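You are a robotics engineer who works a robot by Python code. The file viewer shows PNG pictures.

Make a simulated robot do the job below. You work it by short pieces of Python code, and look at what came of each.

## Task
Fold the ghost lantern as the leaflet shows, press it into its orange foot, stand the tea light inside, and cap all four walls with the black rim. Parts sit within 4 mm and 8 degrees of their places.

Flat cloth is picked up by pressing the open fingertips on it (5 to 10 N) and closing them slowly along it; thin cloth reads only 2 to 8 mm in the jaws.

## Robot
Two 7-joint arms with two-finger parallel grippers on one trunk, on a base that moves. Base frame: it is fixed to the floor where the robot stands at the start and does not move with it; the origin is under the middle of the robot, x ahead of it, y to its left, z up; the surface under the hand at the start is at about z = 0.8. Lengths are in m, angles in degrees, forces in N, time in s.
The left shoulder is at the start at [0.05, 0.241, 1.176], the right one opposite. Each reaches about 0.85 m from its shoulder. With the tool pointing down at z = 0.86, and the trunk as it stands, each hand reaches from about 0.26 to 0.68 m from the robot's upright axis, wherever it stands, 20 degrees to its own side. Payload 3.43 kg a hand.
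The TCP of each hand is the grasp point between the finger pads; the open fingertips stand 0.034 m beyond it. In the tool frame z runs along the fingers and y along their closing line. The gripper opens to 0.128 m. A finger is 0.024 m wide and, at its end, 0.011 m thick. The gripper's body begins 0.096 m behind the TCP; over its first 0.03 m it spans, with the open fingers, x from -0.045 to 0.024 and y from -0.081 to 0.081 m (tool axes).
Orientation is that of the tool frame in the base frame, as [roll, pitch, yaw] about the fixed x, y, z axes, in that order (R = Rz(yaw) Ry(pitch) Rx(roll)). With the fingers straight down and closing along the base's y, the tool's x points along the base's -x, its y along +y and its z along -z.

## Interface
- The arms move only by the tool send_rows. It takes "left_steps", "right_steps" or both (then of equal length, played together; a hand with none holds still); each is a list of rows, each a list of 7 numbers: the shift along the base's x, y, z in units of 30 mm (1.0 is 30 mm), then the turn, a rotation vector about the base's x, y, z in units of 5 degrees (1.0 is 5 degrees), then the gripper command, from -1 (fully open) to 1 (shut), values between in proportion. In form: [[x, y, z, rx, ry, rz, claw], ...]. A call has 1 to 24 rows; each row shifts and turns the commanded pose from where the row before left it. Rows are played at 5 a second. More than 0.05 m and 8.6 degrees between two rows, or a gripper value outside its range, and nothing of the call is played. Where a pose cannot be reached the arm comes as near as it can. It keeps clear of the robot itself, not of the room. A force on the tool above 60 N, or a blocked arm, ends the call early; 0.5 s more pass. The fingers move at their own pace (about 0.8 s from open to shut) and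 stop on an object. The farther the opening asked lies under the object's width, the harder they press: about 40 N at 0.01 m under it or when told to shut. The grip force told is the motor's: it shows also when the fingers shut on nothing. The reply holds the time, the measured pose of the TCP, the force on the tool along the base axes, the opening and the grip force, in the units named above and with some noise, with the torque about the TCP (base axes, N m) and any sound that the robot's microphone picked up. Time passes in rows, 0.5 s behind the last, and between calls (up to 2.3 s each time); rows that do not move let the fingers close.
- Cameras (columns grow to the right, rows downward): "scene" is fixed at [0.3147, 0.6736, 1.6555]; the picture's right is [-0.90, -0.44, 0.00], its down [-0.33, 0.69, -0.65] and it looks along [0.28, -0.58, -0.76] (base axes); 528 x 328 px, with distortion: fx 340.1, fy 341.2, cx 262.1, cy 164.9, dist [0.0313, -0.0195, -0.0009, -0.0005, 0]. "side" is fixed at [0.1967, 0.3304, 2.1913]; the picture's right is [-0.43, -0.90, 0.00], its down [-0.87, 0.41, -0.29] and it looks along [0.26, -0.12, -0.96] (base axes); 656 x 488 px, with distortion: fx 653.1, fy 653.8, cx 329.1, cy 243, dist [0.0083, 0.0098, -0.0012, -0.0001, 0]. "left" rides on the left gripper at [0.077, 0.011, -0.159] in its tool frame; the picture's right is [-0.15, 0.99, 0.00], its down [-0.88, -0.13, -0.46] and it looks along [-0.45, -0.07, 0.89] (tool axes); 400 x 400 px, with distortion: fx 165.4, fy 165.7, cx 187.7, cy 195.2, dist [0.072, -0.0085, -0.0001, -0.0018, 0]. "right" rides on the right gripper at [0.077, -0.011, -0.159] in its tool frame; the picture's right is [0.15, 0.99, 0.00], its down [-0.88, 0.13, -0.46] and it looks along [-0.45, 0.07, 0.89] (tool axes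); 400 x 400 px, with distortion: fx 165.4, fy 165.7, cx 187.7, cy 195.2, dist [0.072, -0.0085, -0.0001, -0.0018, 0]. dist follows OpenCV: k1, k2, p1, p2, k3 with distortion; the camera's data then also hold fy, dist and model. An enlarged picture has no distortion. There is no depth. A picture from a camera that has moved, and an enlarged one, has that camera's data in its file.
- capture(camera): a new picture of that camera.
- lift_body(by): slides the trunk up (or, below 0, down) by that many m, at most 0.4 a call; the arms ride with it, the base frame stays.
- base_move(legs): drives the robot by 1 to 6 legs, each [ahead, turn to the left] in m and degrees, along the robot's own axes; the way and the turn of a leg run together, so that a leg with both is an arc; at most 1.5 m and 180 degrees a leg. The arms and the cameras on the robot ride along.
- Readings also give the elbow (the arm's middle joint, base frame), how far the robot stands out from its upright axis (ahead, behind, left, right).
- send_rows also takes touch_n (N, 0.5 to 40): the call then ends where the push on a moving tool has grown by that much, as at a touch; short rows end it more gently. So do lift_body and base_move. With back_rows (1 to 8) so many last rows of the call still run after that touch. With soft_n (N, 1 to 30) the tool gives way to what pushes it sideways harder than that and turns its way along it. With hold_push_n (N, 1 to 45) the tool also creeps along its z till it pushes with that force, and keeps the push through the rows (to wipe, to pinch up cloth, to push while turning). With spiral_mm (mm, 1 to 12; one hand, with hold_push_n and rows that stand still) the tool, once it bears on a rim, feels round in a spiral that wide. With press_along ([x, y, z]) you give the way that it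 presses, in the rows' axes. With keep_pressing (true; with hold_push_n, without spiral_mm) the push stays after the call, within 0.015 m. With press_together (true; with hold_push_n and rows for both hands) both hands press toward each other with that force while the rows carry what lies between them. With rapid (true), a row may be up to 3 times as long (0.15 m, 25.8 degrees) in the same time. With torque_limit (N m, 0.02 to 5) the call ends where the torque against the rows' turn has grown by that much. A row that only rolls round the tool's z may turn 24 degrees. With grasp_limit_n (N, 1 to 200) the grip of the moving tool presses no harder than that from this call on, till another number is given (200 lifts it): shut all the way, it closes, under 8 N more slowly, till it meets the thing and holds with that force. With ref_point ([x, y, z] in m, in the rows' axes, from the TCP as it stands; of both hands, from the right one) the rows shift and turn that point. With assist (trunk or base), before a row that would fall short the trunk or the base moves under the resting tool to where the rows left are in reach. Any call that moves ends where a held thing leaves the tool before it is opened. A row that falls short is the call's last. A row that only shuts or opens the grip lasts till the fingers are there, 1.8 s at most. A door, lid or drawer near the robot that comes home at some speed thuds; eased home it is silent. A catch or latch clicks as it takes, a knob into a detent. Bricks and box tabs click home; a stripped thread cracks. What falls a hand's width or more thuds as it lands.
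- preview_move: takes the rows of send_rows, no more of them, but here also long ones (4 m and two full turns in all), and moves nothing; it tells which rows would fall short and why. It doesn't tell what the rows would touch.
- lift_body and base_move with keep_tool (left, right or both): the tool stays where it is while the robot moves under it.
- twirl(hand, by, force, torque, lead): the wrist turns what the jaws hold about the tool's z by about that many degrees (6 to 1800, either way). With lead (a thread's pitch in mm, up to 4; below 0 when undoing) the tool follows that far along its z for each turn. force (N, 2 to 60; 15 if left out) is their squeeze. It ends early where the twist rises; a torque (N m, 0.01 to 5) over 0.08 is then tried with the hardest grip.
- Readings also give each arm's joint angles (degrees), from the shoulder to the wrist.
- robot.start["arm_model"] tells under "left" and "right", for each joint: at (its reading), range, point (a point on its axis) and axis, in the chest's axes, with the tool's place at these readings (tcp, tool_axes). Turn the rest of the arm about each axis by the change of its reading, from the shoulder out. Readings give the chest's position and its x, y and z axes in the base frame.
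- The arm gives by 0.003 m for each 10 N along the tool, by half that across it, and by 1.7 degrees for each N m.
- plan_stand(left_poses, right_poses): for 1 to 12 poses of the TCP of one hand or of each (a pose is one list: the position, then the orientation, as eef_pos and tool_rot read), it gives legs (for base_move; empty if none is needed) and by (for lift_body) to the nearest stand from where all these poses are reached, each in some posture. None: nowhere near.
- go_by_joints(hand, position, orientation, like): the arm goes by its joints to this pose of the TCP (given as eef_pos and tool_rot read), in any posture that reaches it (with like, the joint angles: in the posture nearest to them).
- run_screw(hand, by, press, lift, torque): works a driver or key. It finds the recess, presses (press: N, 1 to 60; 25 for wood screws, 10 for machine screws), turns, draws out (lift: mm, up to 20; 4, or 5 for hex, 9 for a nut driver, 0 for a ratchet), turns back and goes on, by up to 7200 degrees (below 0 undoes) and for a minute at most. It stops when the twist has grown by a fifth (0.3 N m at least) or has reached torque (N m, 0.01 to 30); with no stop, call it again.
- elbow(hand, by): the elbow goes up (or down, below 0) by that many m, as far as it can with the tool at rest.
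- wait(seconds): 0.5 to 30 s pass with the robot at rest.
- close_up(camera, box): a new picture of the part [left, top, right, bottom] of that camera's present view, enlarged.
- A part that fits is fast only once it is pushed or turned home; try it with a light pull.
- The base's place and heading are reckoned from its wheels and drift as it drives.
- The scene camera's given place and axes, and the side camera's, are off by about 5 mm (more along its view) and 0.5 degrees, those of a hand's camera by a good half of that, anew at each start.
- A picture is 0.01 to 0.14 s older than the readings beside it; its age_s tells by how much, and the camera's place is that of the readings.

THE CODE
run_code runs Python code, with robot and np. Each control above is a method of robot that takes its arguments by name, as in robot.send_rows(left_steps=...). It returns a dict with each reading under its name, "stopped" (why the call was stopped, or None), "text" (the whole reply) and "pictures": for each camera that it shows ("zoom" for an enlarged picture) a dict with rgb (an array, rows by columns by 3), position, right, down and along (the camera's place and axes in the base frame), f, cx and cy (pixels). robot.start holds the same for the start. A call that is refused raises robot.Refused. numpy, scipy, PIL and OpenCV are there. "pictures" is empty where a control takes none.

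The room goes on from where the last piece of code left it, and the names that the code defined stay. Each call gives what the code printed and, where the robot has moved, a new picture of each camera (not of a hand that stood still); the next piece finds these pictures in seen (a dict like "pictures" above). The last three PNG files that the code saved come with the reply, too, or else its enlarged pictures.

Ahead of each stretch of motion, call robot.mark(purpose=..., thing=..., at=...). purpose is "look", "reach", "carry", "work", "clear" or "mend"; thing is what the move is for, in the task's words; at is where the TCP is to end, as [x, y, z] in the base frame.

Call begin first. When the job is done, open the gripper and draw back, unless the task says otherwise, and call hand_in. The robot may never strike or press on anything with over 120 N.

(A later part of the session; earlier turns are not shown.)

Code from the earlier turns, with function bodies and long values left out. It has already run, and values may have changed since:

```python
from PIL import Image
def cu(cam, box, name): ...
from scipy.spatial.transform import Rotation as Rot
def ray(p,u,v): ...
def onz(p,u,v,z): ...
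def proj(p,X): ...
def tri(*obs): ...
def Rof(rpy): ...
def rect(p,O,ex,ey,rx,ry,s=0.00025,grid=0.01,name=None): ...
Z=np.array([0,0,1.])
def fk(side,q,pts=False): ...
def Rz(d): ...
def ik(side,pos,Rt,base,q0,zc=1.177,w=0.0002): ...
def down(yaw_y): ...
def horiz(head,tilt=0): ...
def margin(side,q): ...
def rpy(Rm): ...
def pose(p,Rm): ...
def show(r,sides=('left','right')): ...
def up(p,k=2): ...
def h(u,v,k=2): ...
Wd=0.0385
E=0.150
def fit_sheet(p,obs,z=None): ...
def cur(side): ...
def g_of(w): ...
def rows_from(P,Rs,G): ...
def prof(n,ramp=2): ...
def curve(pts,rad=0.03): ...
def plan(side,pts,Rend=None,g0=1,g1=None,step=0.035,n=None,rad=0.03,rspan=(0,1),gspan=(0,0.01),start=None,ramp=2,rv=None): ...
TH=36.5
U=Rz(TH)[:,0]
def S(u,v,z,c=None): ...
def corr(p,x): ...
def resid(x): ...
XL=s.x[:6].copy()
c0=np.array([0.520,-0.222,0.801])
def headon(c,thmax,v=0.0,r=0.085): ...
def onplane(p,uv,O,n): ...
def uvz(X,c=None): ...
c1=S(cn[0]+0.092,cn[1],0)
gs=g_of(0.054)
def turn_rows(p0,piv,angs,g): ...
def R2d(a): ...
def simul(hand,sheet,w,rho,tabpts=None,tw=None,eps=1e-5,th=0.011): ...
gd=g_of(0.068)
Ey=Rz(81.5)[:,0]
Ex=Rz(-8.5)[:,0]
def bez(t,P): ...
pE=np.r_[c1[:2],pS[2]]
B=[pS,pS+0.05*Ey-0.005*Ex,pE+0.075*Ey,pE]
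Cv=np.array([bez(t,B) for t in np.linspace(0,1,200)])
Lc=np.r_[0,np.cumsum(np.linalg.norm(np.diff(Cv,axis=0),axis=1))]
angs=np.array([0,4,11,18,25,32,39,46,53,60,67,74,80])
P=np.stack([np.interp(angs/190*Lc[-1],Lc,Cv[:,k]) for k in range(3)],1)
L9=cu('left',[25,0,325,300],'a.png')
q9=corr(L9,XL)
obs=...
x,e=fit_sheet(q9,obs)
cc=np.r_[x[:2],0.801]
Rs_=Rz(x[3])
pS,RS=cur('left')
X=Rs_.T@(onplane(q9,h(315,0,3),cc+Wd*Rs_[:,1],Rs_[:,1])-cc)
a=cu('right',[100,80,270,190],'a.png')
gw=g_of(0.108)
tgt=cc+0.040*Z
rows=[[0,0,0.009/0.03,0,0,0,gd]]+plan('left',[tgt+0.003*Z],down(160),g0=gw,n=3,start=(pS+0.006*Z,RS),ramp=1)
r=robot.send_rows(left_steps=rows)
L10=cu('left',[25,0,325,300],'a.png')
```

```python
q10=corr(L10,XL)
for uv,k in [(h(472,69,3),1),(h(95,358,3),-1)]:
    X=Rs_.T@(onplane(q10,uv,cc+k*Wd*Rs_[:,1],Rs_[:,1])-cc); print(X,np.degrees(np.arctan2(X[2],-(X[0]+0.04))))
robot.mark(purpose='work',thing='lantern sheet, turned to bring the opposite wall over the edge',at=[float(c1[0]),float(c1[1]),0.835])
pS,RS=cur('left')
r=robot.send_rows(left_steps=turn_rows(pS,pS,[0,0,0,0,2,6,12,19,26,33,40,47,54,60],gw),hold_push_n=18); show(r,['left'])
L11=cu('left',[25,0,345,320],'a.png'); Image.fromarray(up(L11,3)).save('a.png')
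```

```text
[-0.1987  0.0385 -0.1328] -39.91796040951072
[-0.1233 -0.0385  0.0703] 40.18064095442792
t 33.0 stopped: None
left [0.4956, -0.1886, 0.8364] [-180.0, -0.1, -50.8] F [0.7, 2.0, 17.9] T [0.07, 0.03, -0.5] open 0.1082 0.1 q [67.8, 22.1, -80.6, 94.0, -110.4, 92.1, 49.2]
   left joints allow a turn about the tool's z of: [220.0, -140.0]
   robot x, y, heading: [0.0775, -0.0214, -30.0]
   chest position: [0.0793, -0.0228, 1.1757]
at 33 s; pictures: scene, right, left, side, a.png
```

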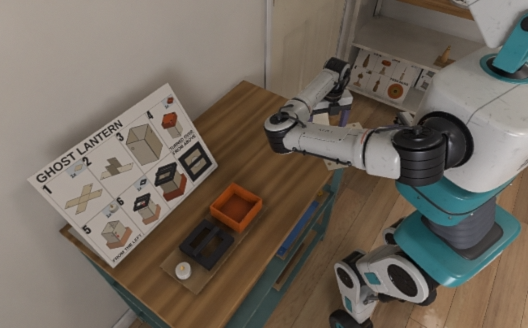

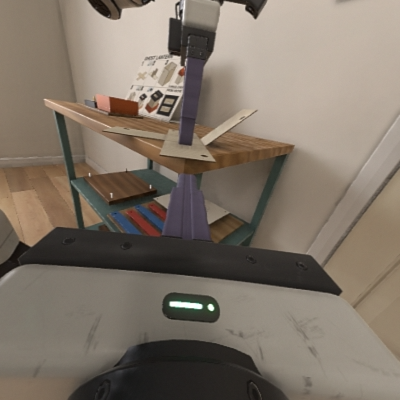

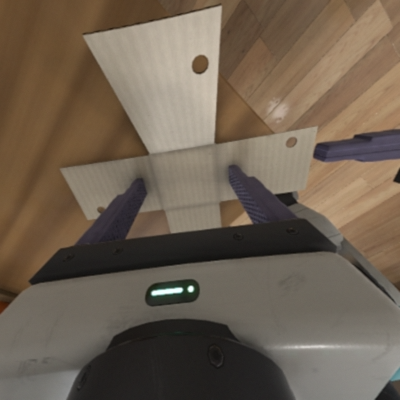

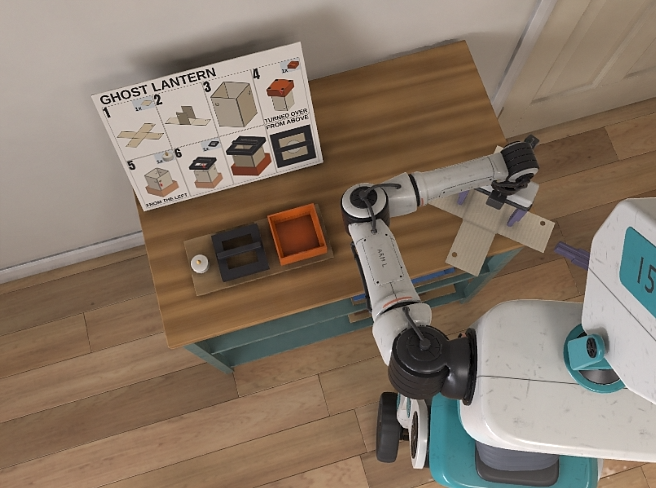

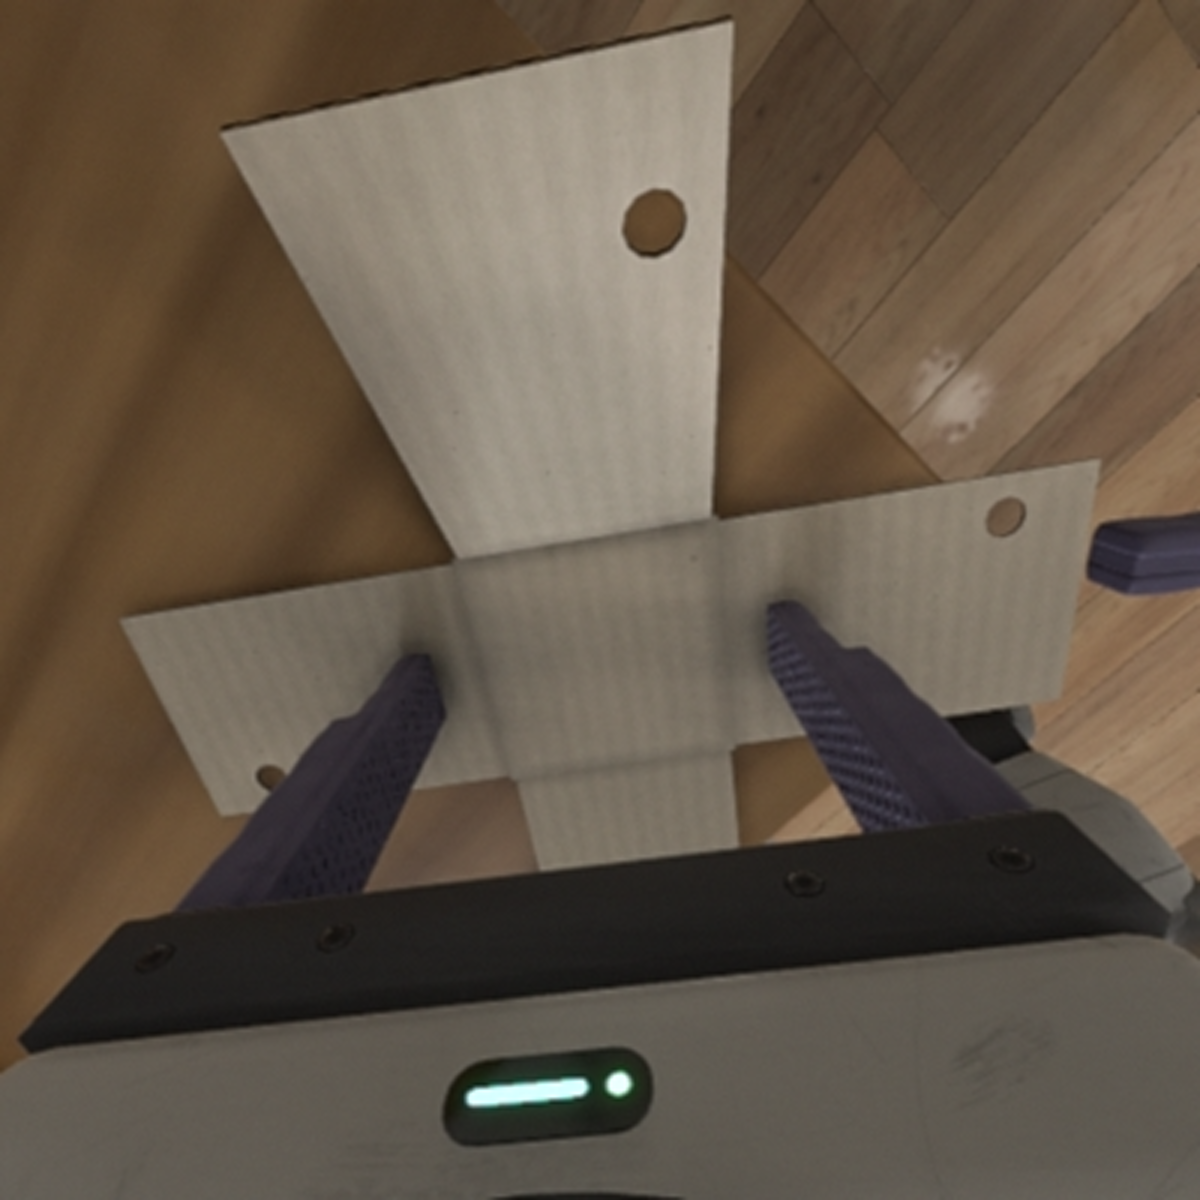

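```python
q11=corr(L11,XL)
obs=[((-Wd,E),h(1102,459,3)),((Wd,E),h(1060,696,3)),((-Wd,-E),h(120,620,3)),((Wd,-E),h(222,817,3)),((-.04,.04),h(719,515,3)),((-.04,-.04),h(452,561,3)),((.04,-.04),h(511,780,3)),((.04,.04),h(735,749,3))]
x,e=fit_sheet(q11,obs); print(x,e); cc=np.r_[x[:2],0.801]; Rs_=Rz(x[3]); hs=x[3]
pS,RS=cur('left'); print(Rs_.T@(pS-cc))
need=TH+180-hs
r=robot.send_rows(left_steps=turn_rows(pS,pS,prof(14)*need,gw),hold_push_n=18); show(r,['left'])
L12=cu('left',[25,0,345,320],'a.png'); Image.fromarray(up(L12,3)).save('a.png')
```

```text
[  0.4951  -0.1907   0.803  130.2453] 1.0702651902637683
[ 0.0013 -0.0017  0.0354]
t 36.3 stopped: None
left [0.4962, -0.1885, 0.8356] [180.0, -0.1, 35.6] F [2.0, 1.3, 19.2] T [0.41, 0.27, -0.38] open 0.1081 0.0 q [60.1, 20.2, -70.5, 93.8, -117.7, 99.2, 132.4]
   left joints allow a turn about the tool's z of: [310.0, -50.0]
   robot x, y, heading: [0.0775, -0.0213, -30.0]
   chest position: [0.0792, -0.0226, 1.1757]
at 36 s; pictures: scene, right, left, side, a.png
```

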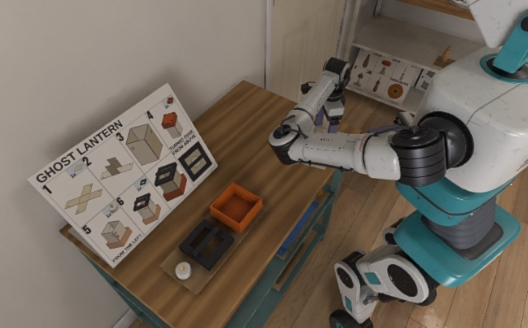

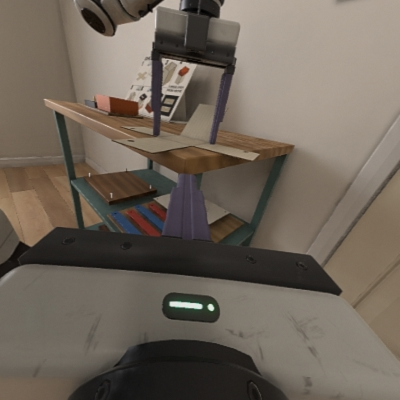

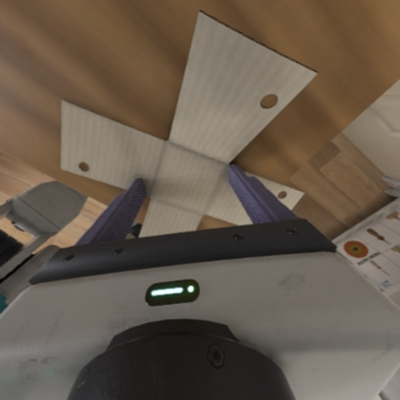

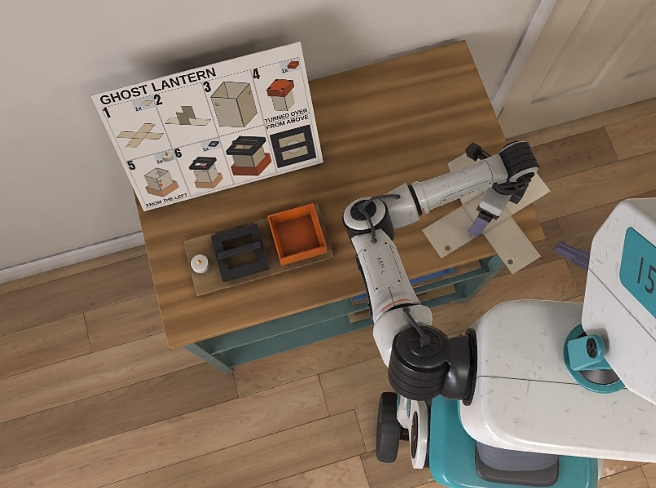

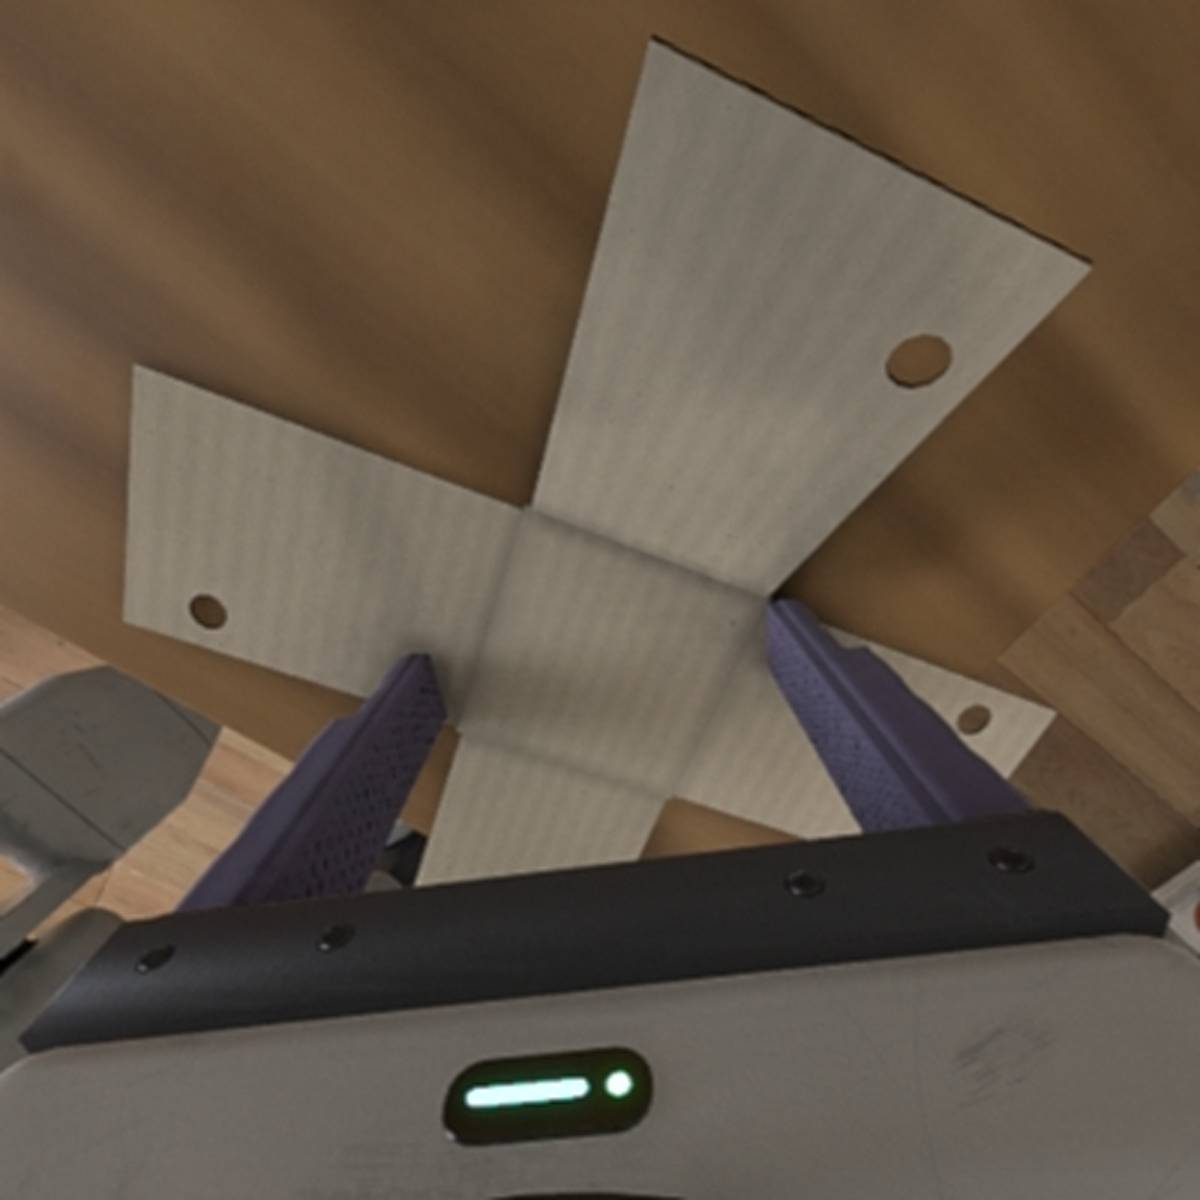

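```python
q12=corr(L12,XL)
obs=[((-Wd,E),h(1058,712,3)),((-Wd,-E),h(134,364,3)),((Wd,-E),h(124,621,3)),((-.04,-.04),h(526,505,3)),((.04,-.04),h(455,731,3)),((.04,.04),h(670,799,3))]
x,e=fit_sheet(q12,obs); print(x,e); cc=np.r_[x[:2],0.801]; Rs_=Rz(x[3]); hs=x[3]
pS,RS=cur('left'); off=pS-cc; print(Rs_.T@off)
s_=prof(10); P=np.array([cc+(c1-0.003*U-cc)*s+Rz(30*s)@off for s in s_])
rows=rows_from(P,[Rz(30*s) for s in s_],[gw]*11)
print(robot.preview_move(left_steps=rows)['text'])
r=robot.send_rows(left_steps=rows,hold_push_n=14); show(r,['left'])
L13=cu('left',[25,0,345,320],'a.png'); Image.fromarray(up(L13,3)).save('a.png')
```

```text
[  0.4949  -0.1916   0.8018 187.0363] 0.9898550232261982
[-0.0016 -0.0029  0.0346]
every row is in reach
t 38.8 stopped: None
left [0.4596, -0.2235, 0.836] [180.0, -0.3, 66.0] F [5.4, 4.0, 14.1] T [0.1, 0.06, -0.15] open 0.1082 0.1 q [57.2, 11.6, -68.1, 91.2, -122.7, 103.3, 165.7]
   left joints allow a turn about the tool's z of: [340.0, -20.0]
   robot x, y, heading: [0.0775, -0.0214, -30.0]
   chest position: [0.0785, -0.02, 1.176]
at 39 s; pictures: scene, right, left, side, a.png
```

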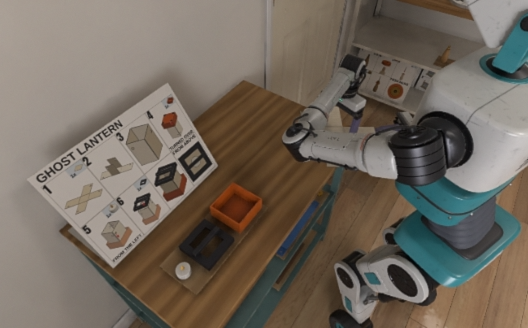

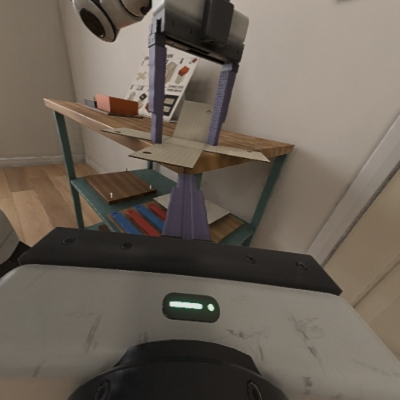

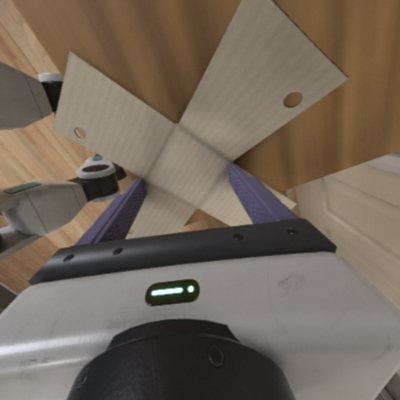

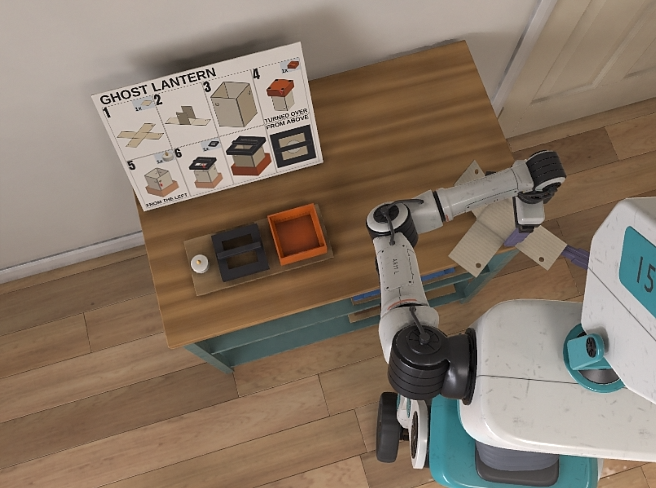

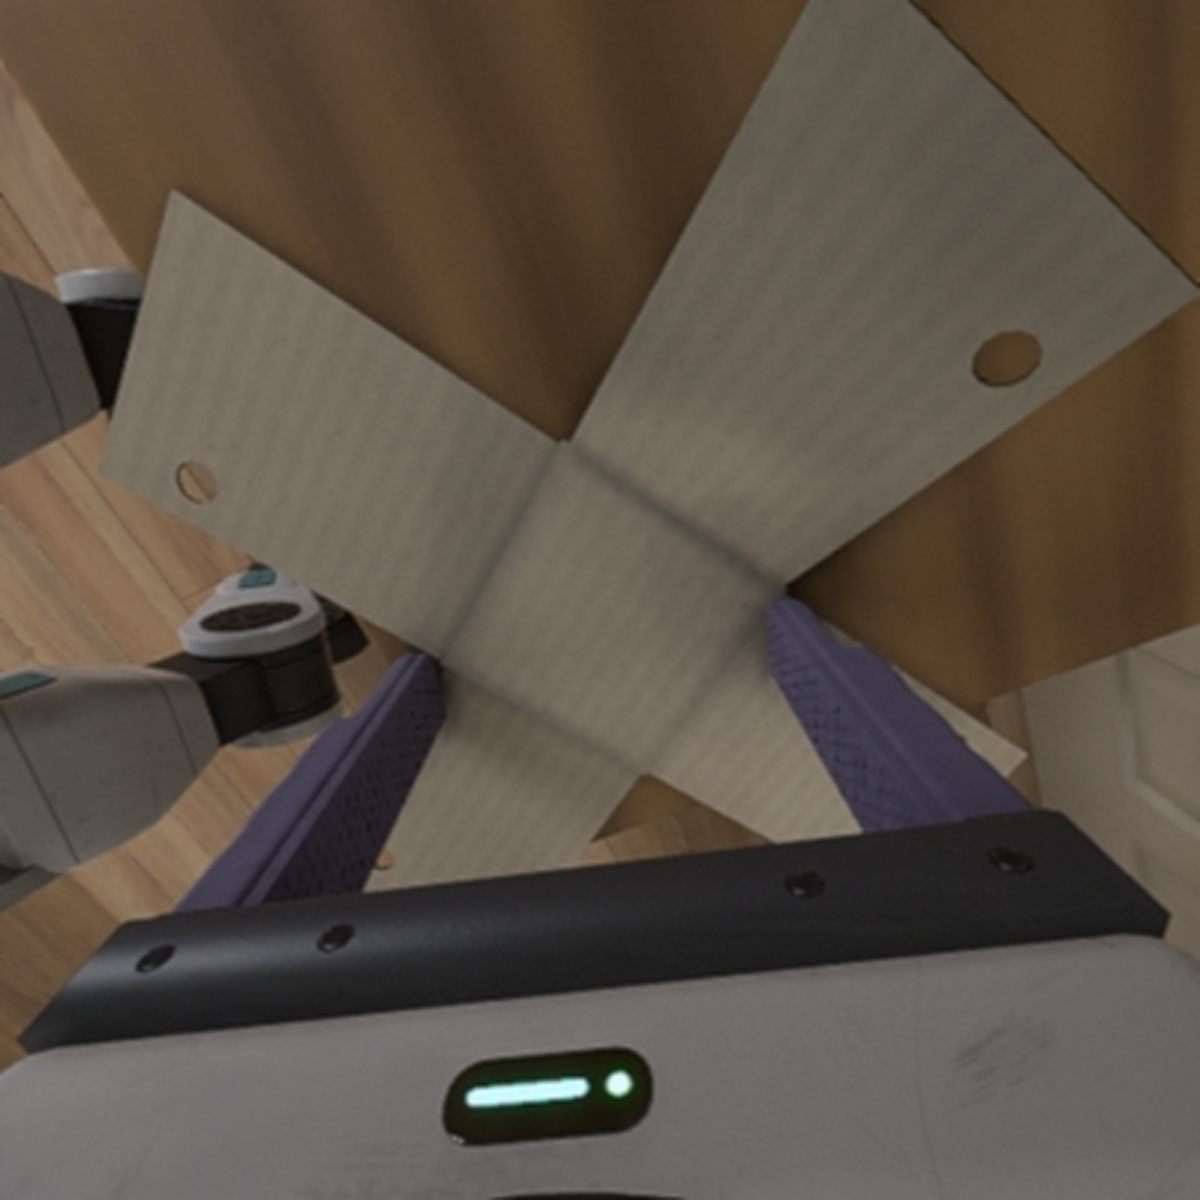

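```python
q13=corr(L13,XL)
obs=[((-Wd,E),h(1028,756,3)),((-Wd,-E),h(173,189,3)),((Wd,-E),h(100,470,3)),((-.04,-.04),h(563,439,3)),((.04,.04),h(645,774,3))]
x,e=fit_sheet(q13,obs); print(x,e); cc=np.r_[x[:2],0.801]; hs=x[3]
cornerW=S(-0.1425,0.031,-0.003); Ex=Rz(-8.3)[:,0]; Ey=Rz(-8.3)[:,1]
print('from edges',(cc-cornerW)@Ex,(cc-cornerW)@Ey)
TH0=TH; TH=hs-180; U=Rz(TH)[:,0]; V=Rz(TH)[:,1]; c_first=c0.copy(); c0=cc.copy()
X=uvz(onplane(q13,h(1199,291,3),S(0,-Wd,0),V)); print(X,np.degrees(np.arctan2(X[2],(X[0]-0.04))))
pS,RS=cur('left')
robot.mark(purpose='reach',thing='floor of the lantern sheet',at=[float(v) for v in S(0.008,0,0.034)])
rows=[[0.001/0.03,0.001/0.03,0.011/0.03,0,0,0,gw]]+plan('left',[S(0.008,0,0.039)],down(TH-90),g0=gw,g1=1,gspan=(0.2,0.3),n=7,start=(pS+0.005*Z,RS))
r=robot.send_rows(left_steps=rows); show(r,['left'])
r=robot.send_rows(left_steps=[[0,0,0,0,0,0,1]]*4,hold_push_n=12,keep_pressing=True); show(r,['left'])
print(uvz(cur('left')[0]),uvz(cur('right')[0]))
L14=cu('left',[25,0,345,320],'a.png'); Image.fromarray(up(L14,3)).save('a.png')
```

```text
[  0.4699  -0.2164   0.8005 205.6982] 0.7855420032037443
from edges 0.07257648773890125 0.07670823505968372
[ 0.1217 -0.0385  0.0723] 41.50377293356941
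t 40.7 stopped: None
left [0.4765, -0.2135, 0.8395] [-179.9, 0.2, 26.0] F [0.7, -0.6, -0.5] T [0.01, -0.02, -0.04] open 0.0001 31.1 q [61.8, 15.8, -72.6, 91.9, -116.9, 99.1, 125.9]
   left joints allow a turn about the tool's z of: [300.0, -60.0]
   robot x, y, heading: [0.0775, -0.0213, -30.0]
   chest position: [0.0789, -0.0205, 1.176]
t 41.7 stopped: None
left [0.4772, -0.2115, 0.8344] [-179.9, 0.0, 26.2] F [-0.6, 2.6, 11.9] T [0.1, 0.01, 0.0] open 0.0001 31.3 q [61.4, 15.7, -72.8, 91.6, -117.4, 98.6, 125.8]
   left joints allow a turn about the tool's z of: [300.0, -60.0]
   robot x, y, heading: [0.0775, -0.0213, -30.0]
   chest position: [0.0781, -0.02, 1.1761]
[0.0087 0.0013 0.0334] [-0.171  -0.0366 -0.024 ]
at 42 s; pictures: scene, right, left, side, a.png
```

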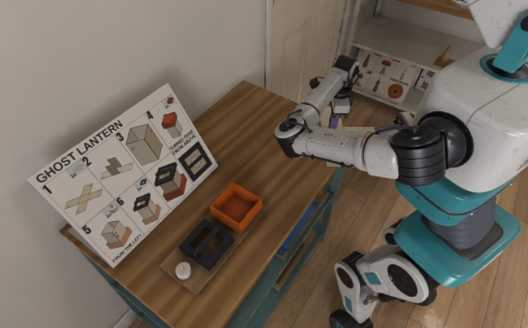

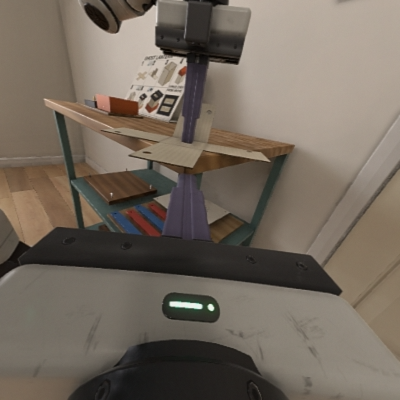

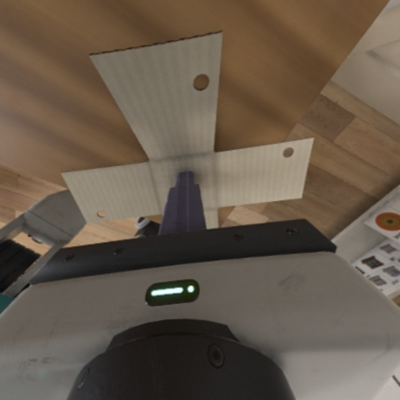

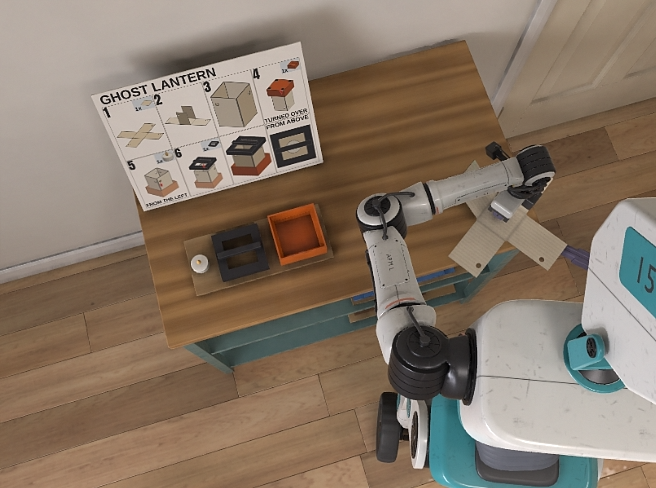

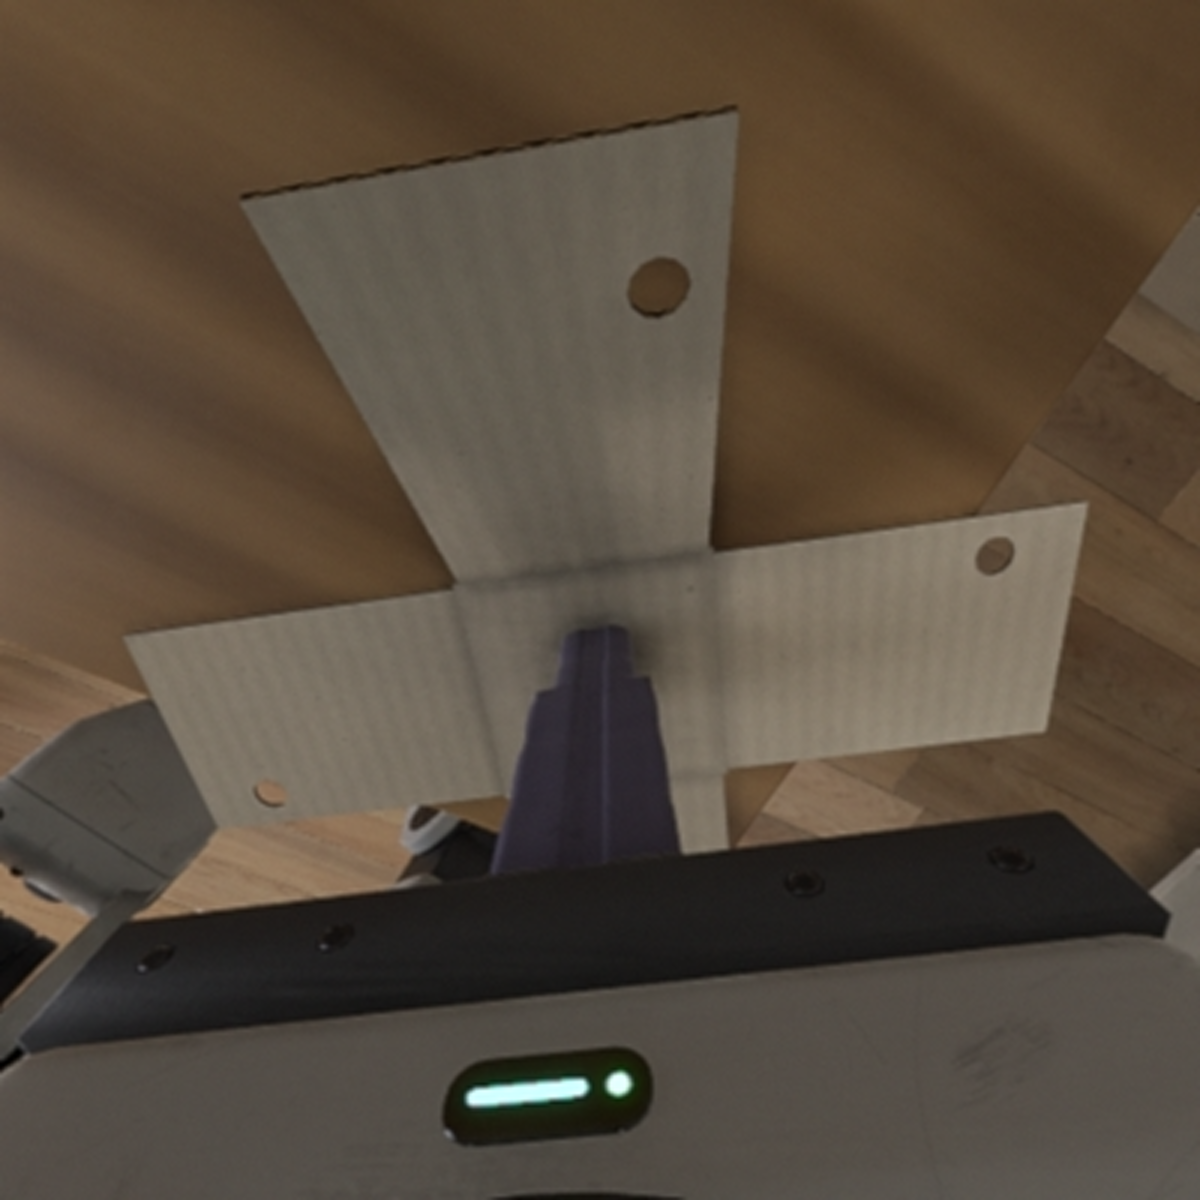

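```python
q14=corr(L14,XL)
obs=[((-Wd,E),h(1088,502,3)),((Wd,E),h(1046,731,3)),((-Wd,-E),h(124,636,3)),((Wd,-E),h(219,826,3)),((-.04,-.04),h(452,585,3)),((-.04,.04),h(714,548,3)),((.04,.04),h(727,773,3))]
x,e=fit_sheet(q14,obs); print(x,e); c0=np.r_[x[:2],0.801]; TH=x[3]-180; U=Rz(TH)[:,0]; V=Rz(TH)[:,1]
print(uvz(cur('left')[0]),uvz(cornerW))
def endof(start,rows):
    p,Rm=start; p=p.copy()
    for r_ in rows: p=p+np.array(r_[:3])*0.03; Rm=Rot.from_rotvec(np.radians(np.array(r_[3:6])*5)).as_matrix()@Rm
    return p,Rm
def side_arc(sg,utip0,utip1,thmax):
    pts=[]
    for a,r_,ut in [(0,.080,utip0),(10,.082,(utip0+utip1)/2),(20,.085,utip1),(30,.089,utip1),(40,.093,utip1),(50,.097,utip1),(60,.101,utip1),(70,.106,utip1),(80,.110,utip1)]:
        a=np.radians(a); pts.append(S(ut-0.034,sg*(0.041+r_*np.cos(a)+0.011),r_*np.sin(a)-0.012))
    pts.append(S(utip1-0.034,sg*(0.041-0.085*np.tan(np.radians(thmax-90))+0.011),0.098))
    return pts
ptsA=[S(-0.161,-0.015,-0.022)]+headon(c0,101,-0.01)
st=cur('right'); rowsA=plan('right',ptsA,horiz(TH),step=0.014,rad=0.012,rspan=(0,0.6)); eA=endof(st,rowsA)
ptsD0=[S(-0.105,-0.035,0.072),S(-0.105,-0.11,0.04),S(-0.100,-0.132,-0.025),S(-0.042,-0.132,-0.025)]
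rowsD0=plan('right',ptsD0,horiz(TH),step=0.028,rad=[0.03,0.03,0.02],start=eA); eD0=endof(eA,rowsD0)
rowsD=plan('right',side_arc(-1,-0.008,-0.008,101),horiz(TH),step=0.014,start=eD0); eD=endof(eD0,rowsD)
def coarse(side,poses):
    p0,R0_=cur(side); P=[p0]+[p for p,_ in poses]; Rs=[R0_]+[r for _,r in poses]; return rows_from(P,Rs,[1]*len(P))
for hb in [TH,TH+10]:
    poses=[eA,(ptsD0[1],horiz(TH)),(ptsD0[2],horiz(TH)),eD0,eD,(S(-0.11,-0.04,0.105),horiz(TH)),(S(-0.11,0.07,0.105),horiz(hb)),(S(-0.10,0.132,-0.025),horiz(hb)),(S(-0.055,0.132,-0.025),horiz(hb)),(S(-0.042,0.035,0.098),horiz(hb))]
    print(hb,robot.preview_move(right_steps=coarse('right',poses))['text'])
print(len(rowsA),len(rowsD0),len(rowsD))
```

```text
[  0.4684  -0.2165   0.8017 205.7621] 1.0961884420406989
[0.0101 0.0007 0.0334] [-0.1017 -0.0234 -0.003 ]
25.762067898601686 right hand would fall short: row 8, 9 (row 8: the arm would meet the robot's body; short by 0.021 m and 0.0 degrees; another posture of the arm reaches the last pose; with assist the robot looks for a place from which the rows are in reach)
35.762067898601686 every row is in reach
15 11 15
at 42 s; pictures: scene, side
```

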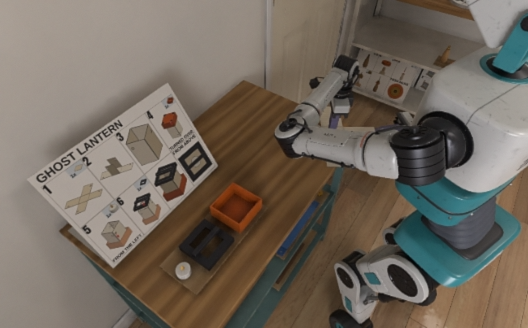

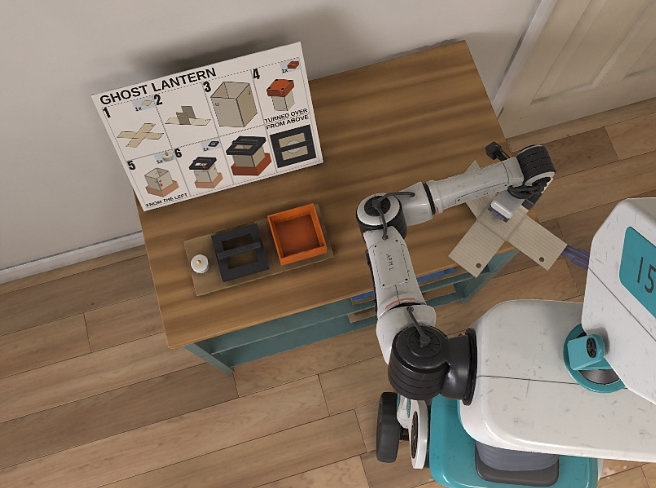

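```python
RH=horiz(TH0); dT=0.034*U-0.034*RH[:,2]
ptsA=[p+dT for p in [S(-0.161,-0.018,-0.022)]+headon(c0,101,-0.012)]
robot.mark(purpose='work',thing='second wall of the lantern sheet',at=[float(v) for v in ptsA[-1]])
r=robot.send_rows(right_steps=plan('right',ptsA,RH,step=0.014,rad=0.012)); show(r)
a=cu('right',[110,100,270,260],'a.png')
ptsD0=[p+dT for p in [S(-0.100,-0.040,0.072),S(-0.100,-0.11,0.04),S(-0.098,-0.130,-0.025),S(-0.052,-0.130,-0.025)]]
robot.mark(purpose='reach',thing='third wall of the lantern sheet',at=[float(v) for v in ptsD0[-1]])
r=robot.send_rows(right_steps=plan('right',ptsD0,RH,step=0.028,rad=[0.03,0.03,0.018])); show(r)
print(uvz(cur('right')[0]+0.034*RH[:,2]))
R3=cu('right',[40,70,240,210],'b.png'); Image.fromarray(up(R3,3)).save('b.png')
L15=cu('left',[25,0,345,320],'c.png')
```

```text
t 45.8 stopped: None
left [0.4772, -0.2117, 0.8344] [-179.9, 0.0, 26.1] F [-0.5, 3.7, 11.7] T [0.12, 0.06, 0.0] open 0.0001 31.0 q [61.5, 15.7, -72.8, 91.5, -117.4, 98.6, 125.8]
right [0.4222, -0.2569, 0.8737] [-108.1, -89.8, -35.4] F [-1.6, -0.1, 0.5] T [-0.02, -0.03, 0.0] open 0.0001 31.5 q [13.0, 45.4, -51.5, 104.1, -20.2, 23.7, -123.4]
   right joints allow a turn about the tool's z of: [360.0, -80.0]
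   robot x, y, heading: [0.0775, -0.0213, -30.0]
   chest position: [0.0781, -0.02, 1.176]
t 48.5 stopped: None
left [0.4771, -0.2118, 0.8344] [-179.9, 0.0, 26.1] F [0.4, 2.8, 12.0] T [0.11, -0.05, 0.02] open 0.0001 30.6 q [61.5, 15.7, -72.8, 91.5, -117.4, 98.6, 125.8]
right [0.4802, -0.3627, 0.7765] [12.7, -89.9, -156.0] F [0.5, -0.2, -0.5] T [0.0, -0.02, -0.02] open 0.0001 30.9 q [25.5, 30.2, -50.5, 57.5, -20.5, 53.7, -127.1]
   right joints allow a turn about the tool's z of: [330.0, -50.0]
   robot x, y, heading: [0.0775, -0.0213, -30.0]
   chest position: [0.0782, -0.02, 1.1761]
[-0.0195 -0.1304 -0.0245]
at 48 s; pictures: scene, right, side, a.png, b.png, c.png
```

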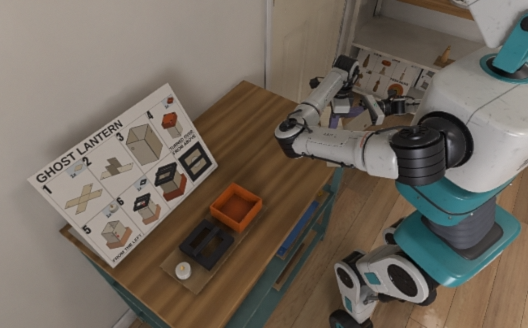

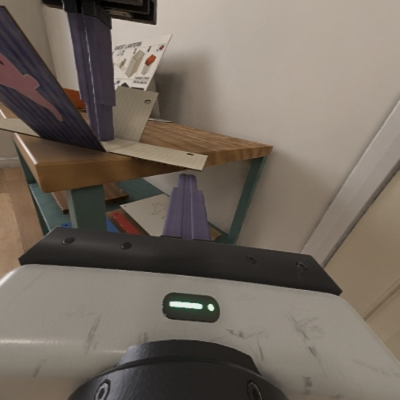

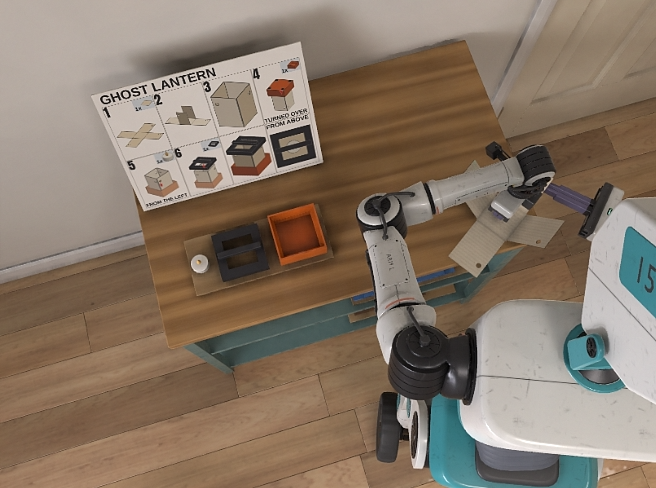

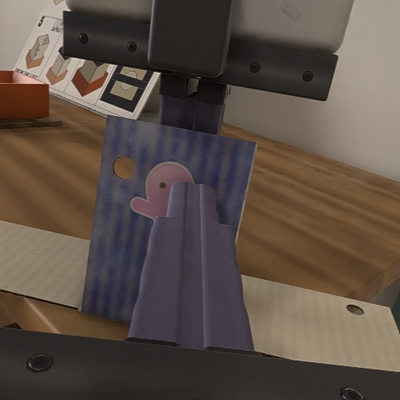

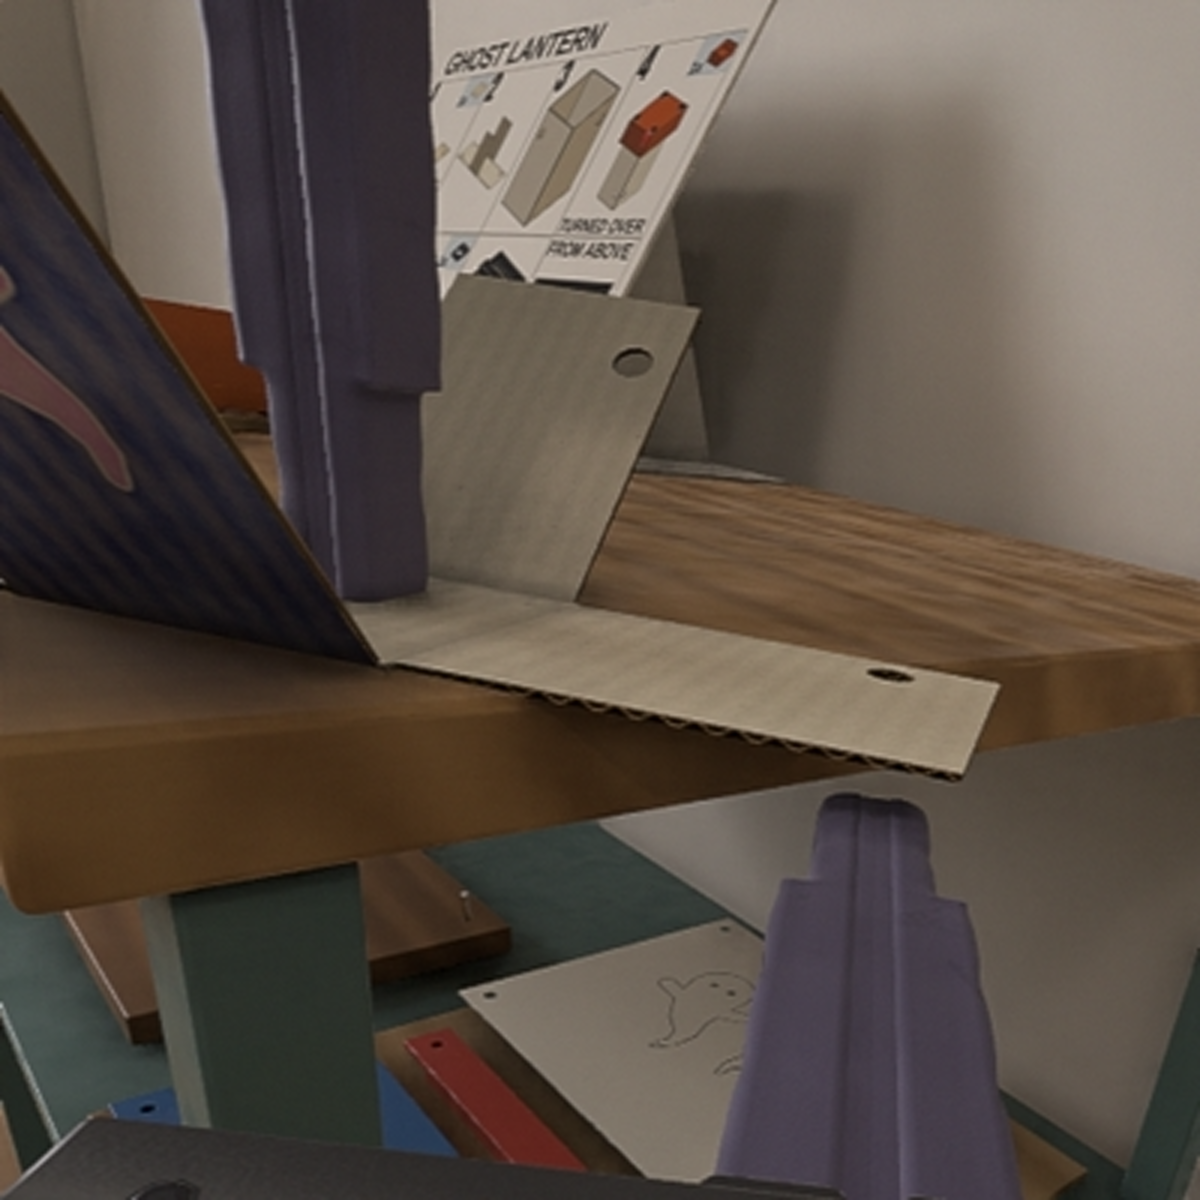

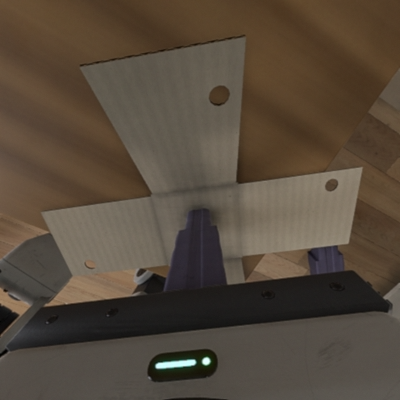

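```python
X=uvz(onplane(seen['right'],(22,5),S(0,-Wd,0),V)); print('A top',X,np.degrees(np.arctan2(X[2],-(X[0]+0.04))))
ptsD=[p+dT for p in side_arc(-1,-0.018,-0.018,101)]
robot.mark(purpose='work',thing='third wall of the lantern sheet',at=[float(v) for v in ptsD[-1]])
r=robot.send_rows(right_steps=plan('right',ptsD,RH,step=0.014,rad=0.012)); show(r)
R4=cu('right',[80,80,280,280],'a.png'); Image.fromarray(up(R4)).save('a.png')
L16=cu('left',[90,80,290,280],'b.png'); Image.fromarray(up(L16)).save('b.png')
```

```text
A top [-0.0988 -0.0385  0.0838] 54.96641728010753
t 51.7 stopped: None
left [0.4765, -0.2125, 0.8357] [179.9, -0.1, 26.1] F [0.2, 2.5, 12.0] T [0.06, -0.01, -0.05] open 0.0001 31.1 q [61.4, 15.7, -72.8, 91.5, -117.4, 98.5, 125.7]
right [0.4396, -0.2783, 0.8971] [65.7, -89.8, 150.8] F [0.1, 0.7, 0.0] T [0.01, -0.06, -0.07] open 0.0001 30.5 q [18.3, 46.6, -52.0, 103.7, -21.3, 23.7, -117.6]
   right joints allow a turn about the tool's z of: [360.0, -90.0]
   robot x, y, heading: [0.0775, -0.0214, -30.0]
   chest position: [0.0782, -0.0201, 1.1764]
at 52 s; pictures: scene, right, side, a.png, b.png
```

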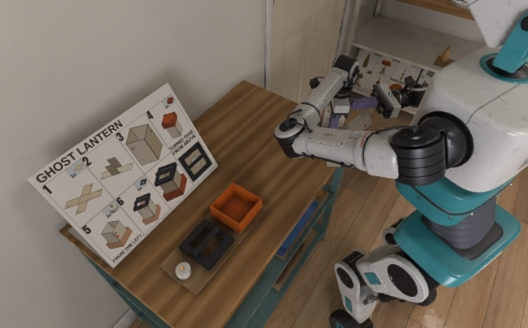

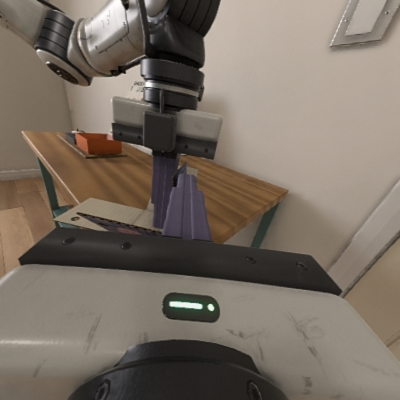

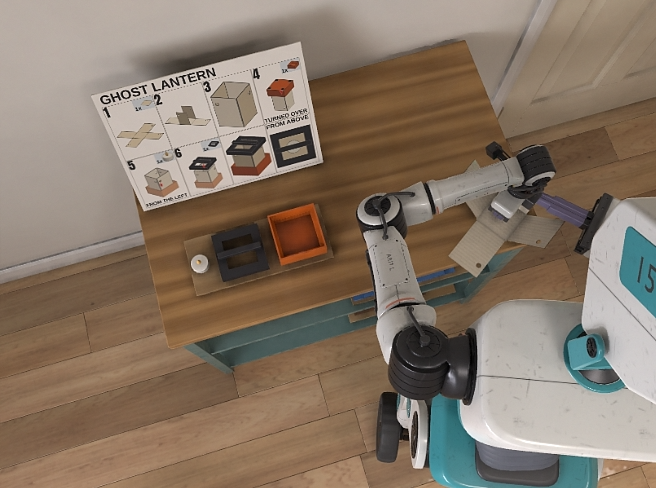

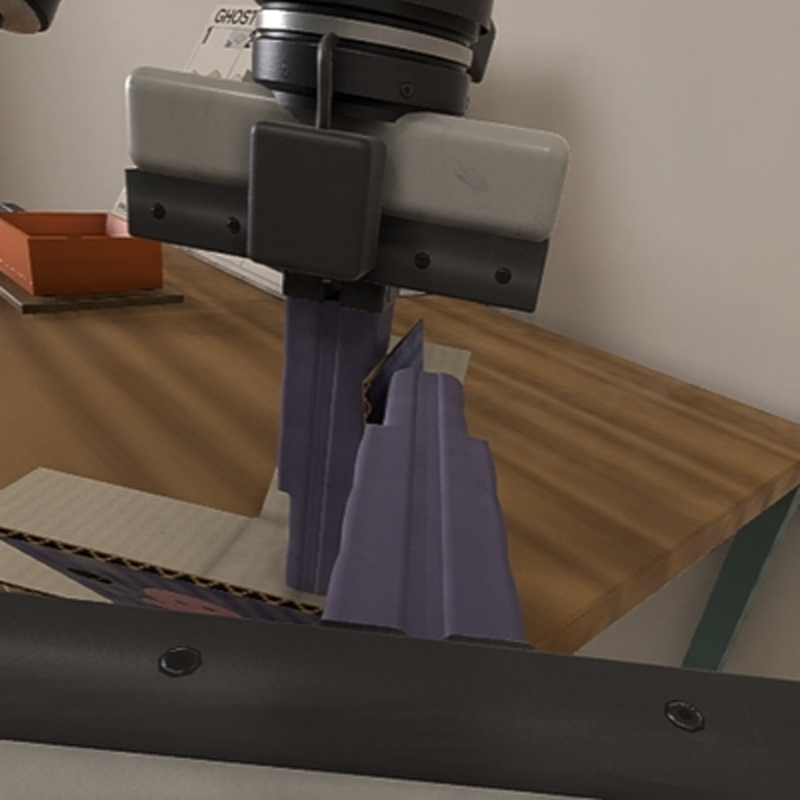

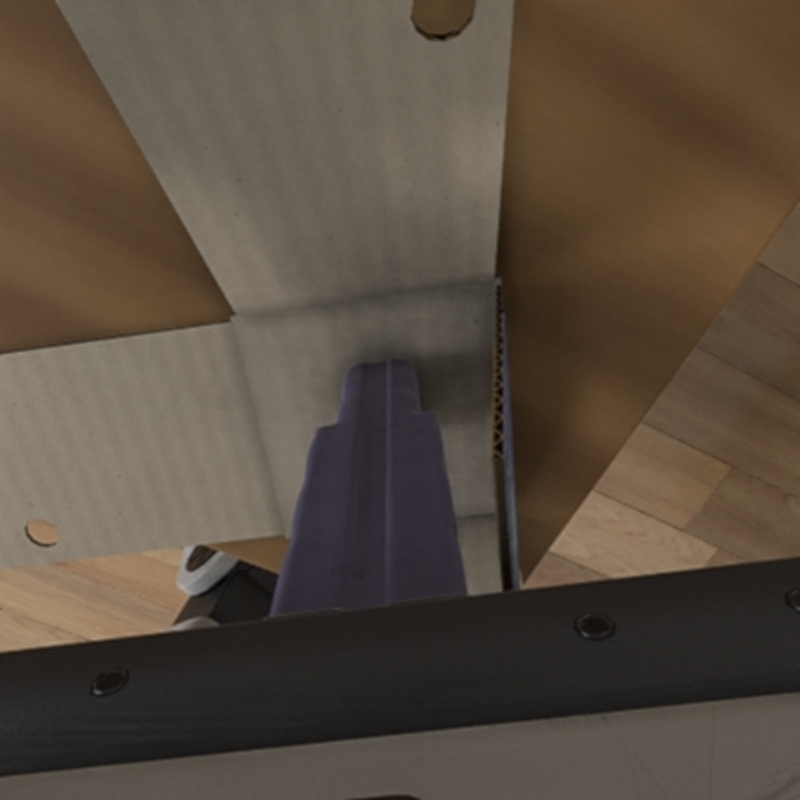

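```python
X=uvz(onplane(seen['right'],(76,213),S(0,Wd,0),V)); print('A top',X,np.degrees(np.arctan2(X[2],-(X[0]+0.04))))
ptsB0=[p+dT for p in [S(-0.098,-0.038,0.110),S(-0.098,0.122,0.110),S(-0.094,0.132,-0.024),S(-0.055,0.132,-0.024)]]
rows=plan('right',ptsB0,RH,step=0.03,rad=[0.02,0.035,0.016])
st=endof(cur('right'),rows)
ptsB=[p+dT+0.003*V for p in side_arc(1,-0.021,-0.018,100)]
rowsB=plan('right',ptsB,RH,step=0.014,rad=0.012,start=st)
t=robot.preview_move(right_steps=rows)['text']; print(len(rows),t)
if t.startswith('every'):
    robot.mark(purpose='reach',thing='fourth wall of the lantern sheet',at=[float(v) for v in ptsB0[-1]])
    r=robot.send_rows(right_steps=rows); show(r)
    print(uvz(cur('right')[0]+0.034*RH[:,2]))
    R5=cu('right',[130,40,370,230],'b.png'); Image.fromarray(up(R5,2)).save('b.png')
    L17=cu('left',[25,0,345,320],'c.png'); Image.fromarray(up(L17,2)).save('c.png')
```

```text
A top [-0.1101  0.0385  0.0847] 50.390443084572794
14 every row is in reach
t 55.5 stopped: None
left [0.4765, -0.2127, 0.8357] [179.9, 0.0, 26.2] F [0.2, 1.2, 12.0] T [0.03, -0.05, -0.01] open 0.0001 31.4 q [61.5, 15.7, -72.8, 91.5, -117.4, 98.5, 125.7]
right [0.3655, -0.1258, 0.7778] [61.8, -89.8, 154.7] F [0.1, -0.2, 0.0] T [0.02, 0.01, -0.01] open 0.0001 31.0 q [-7.1, 28.3, -50.4, 96.8, -27.7, 25.1, -142.6]
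   right joints allow a turn about the tool's z of: [360.0, -50.0]
   robot x, y, heading: [0.0775, -0.0214, -30.0]
   chest position: [0.0782, -0.0201, 1.1761]
[-0.0198  0.1328 -0.0232]
at 55 s; pictures: scene, right, side, b.png, c.png
```

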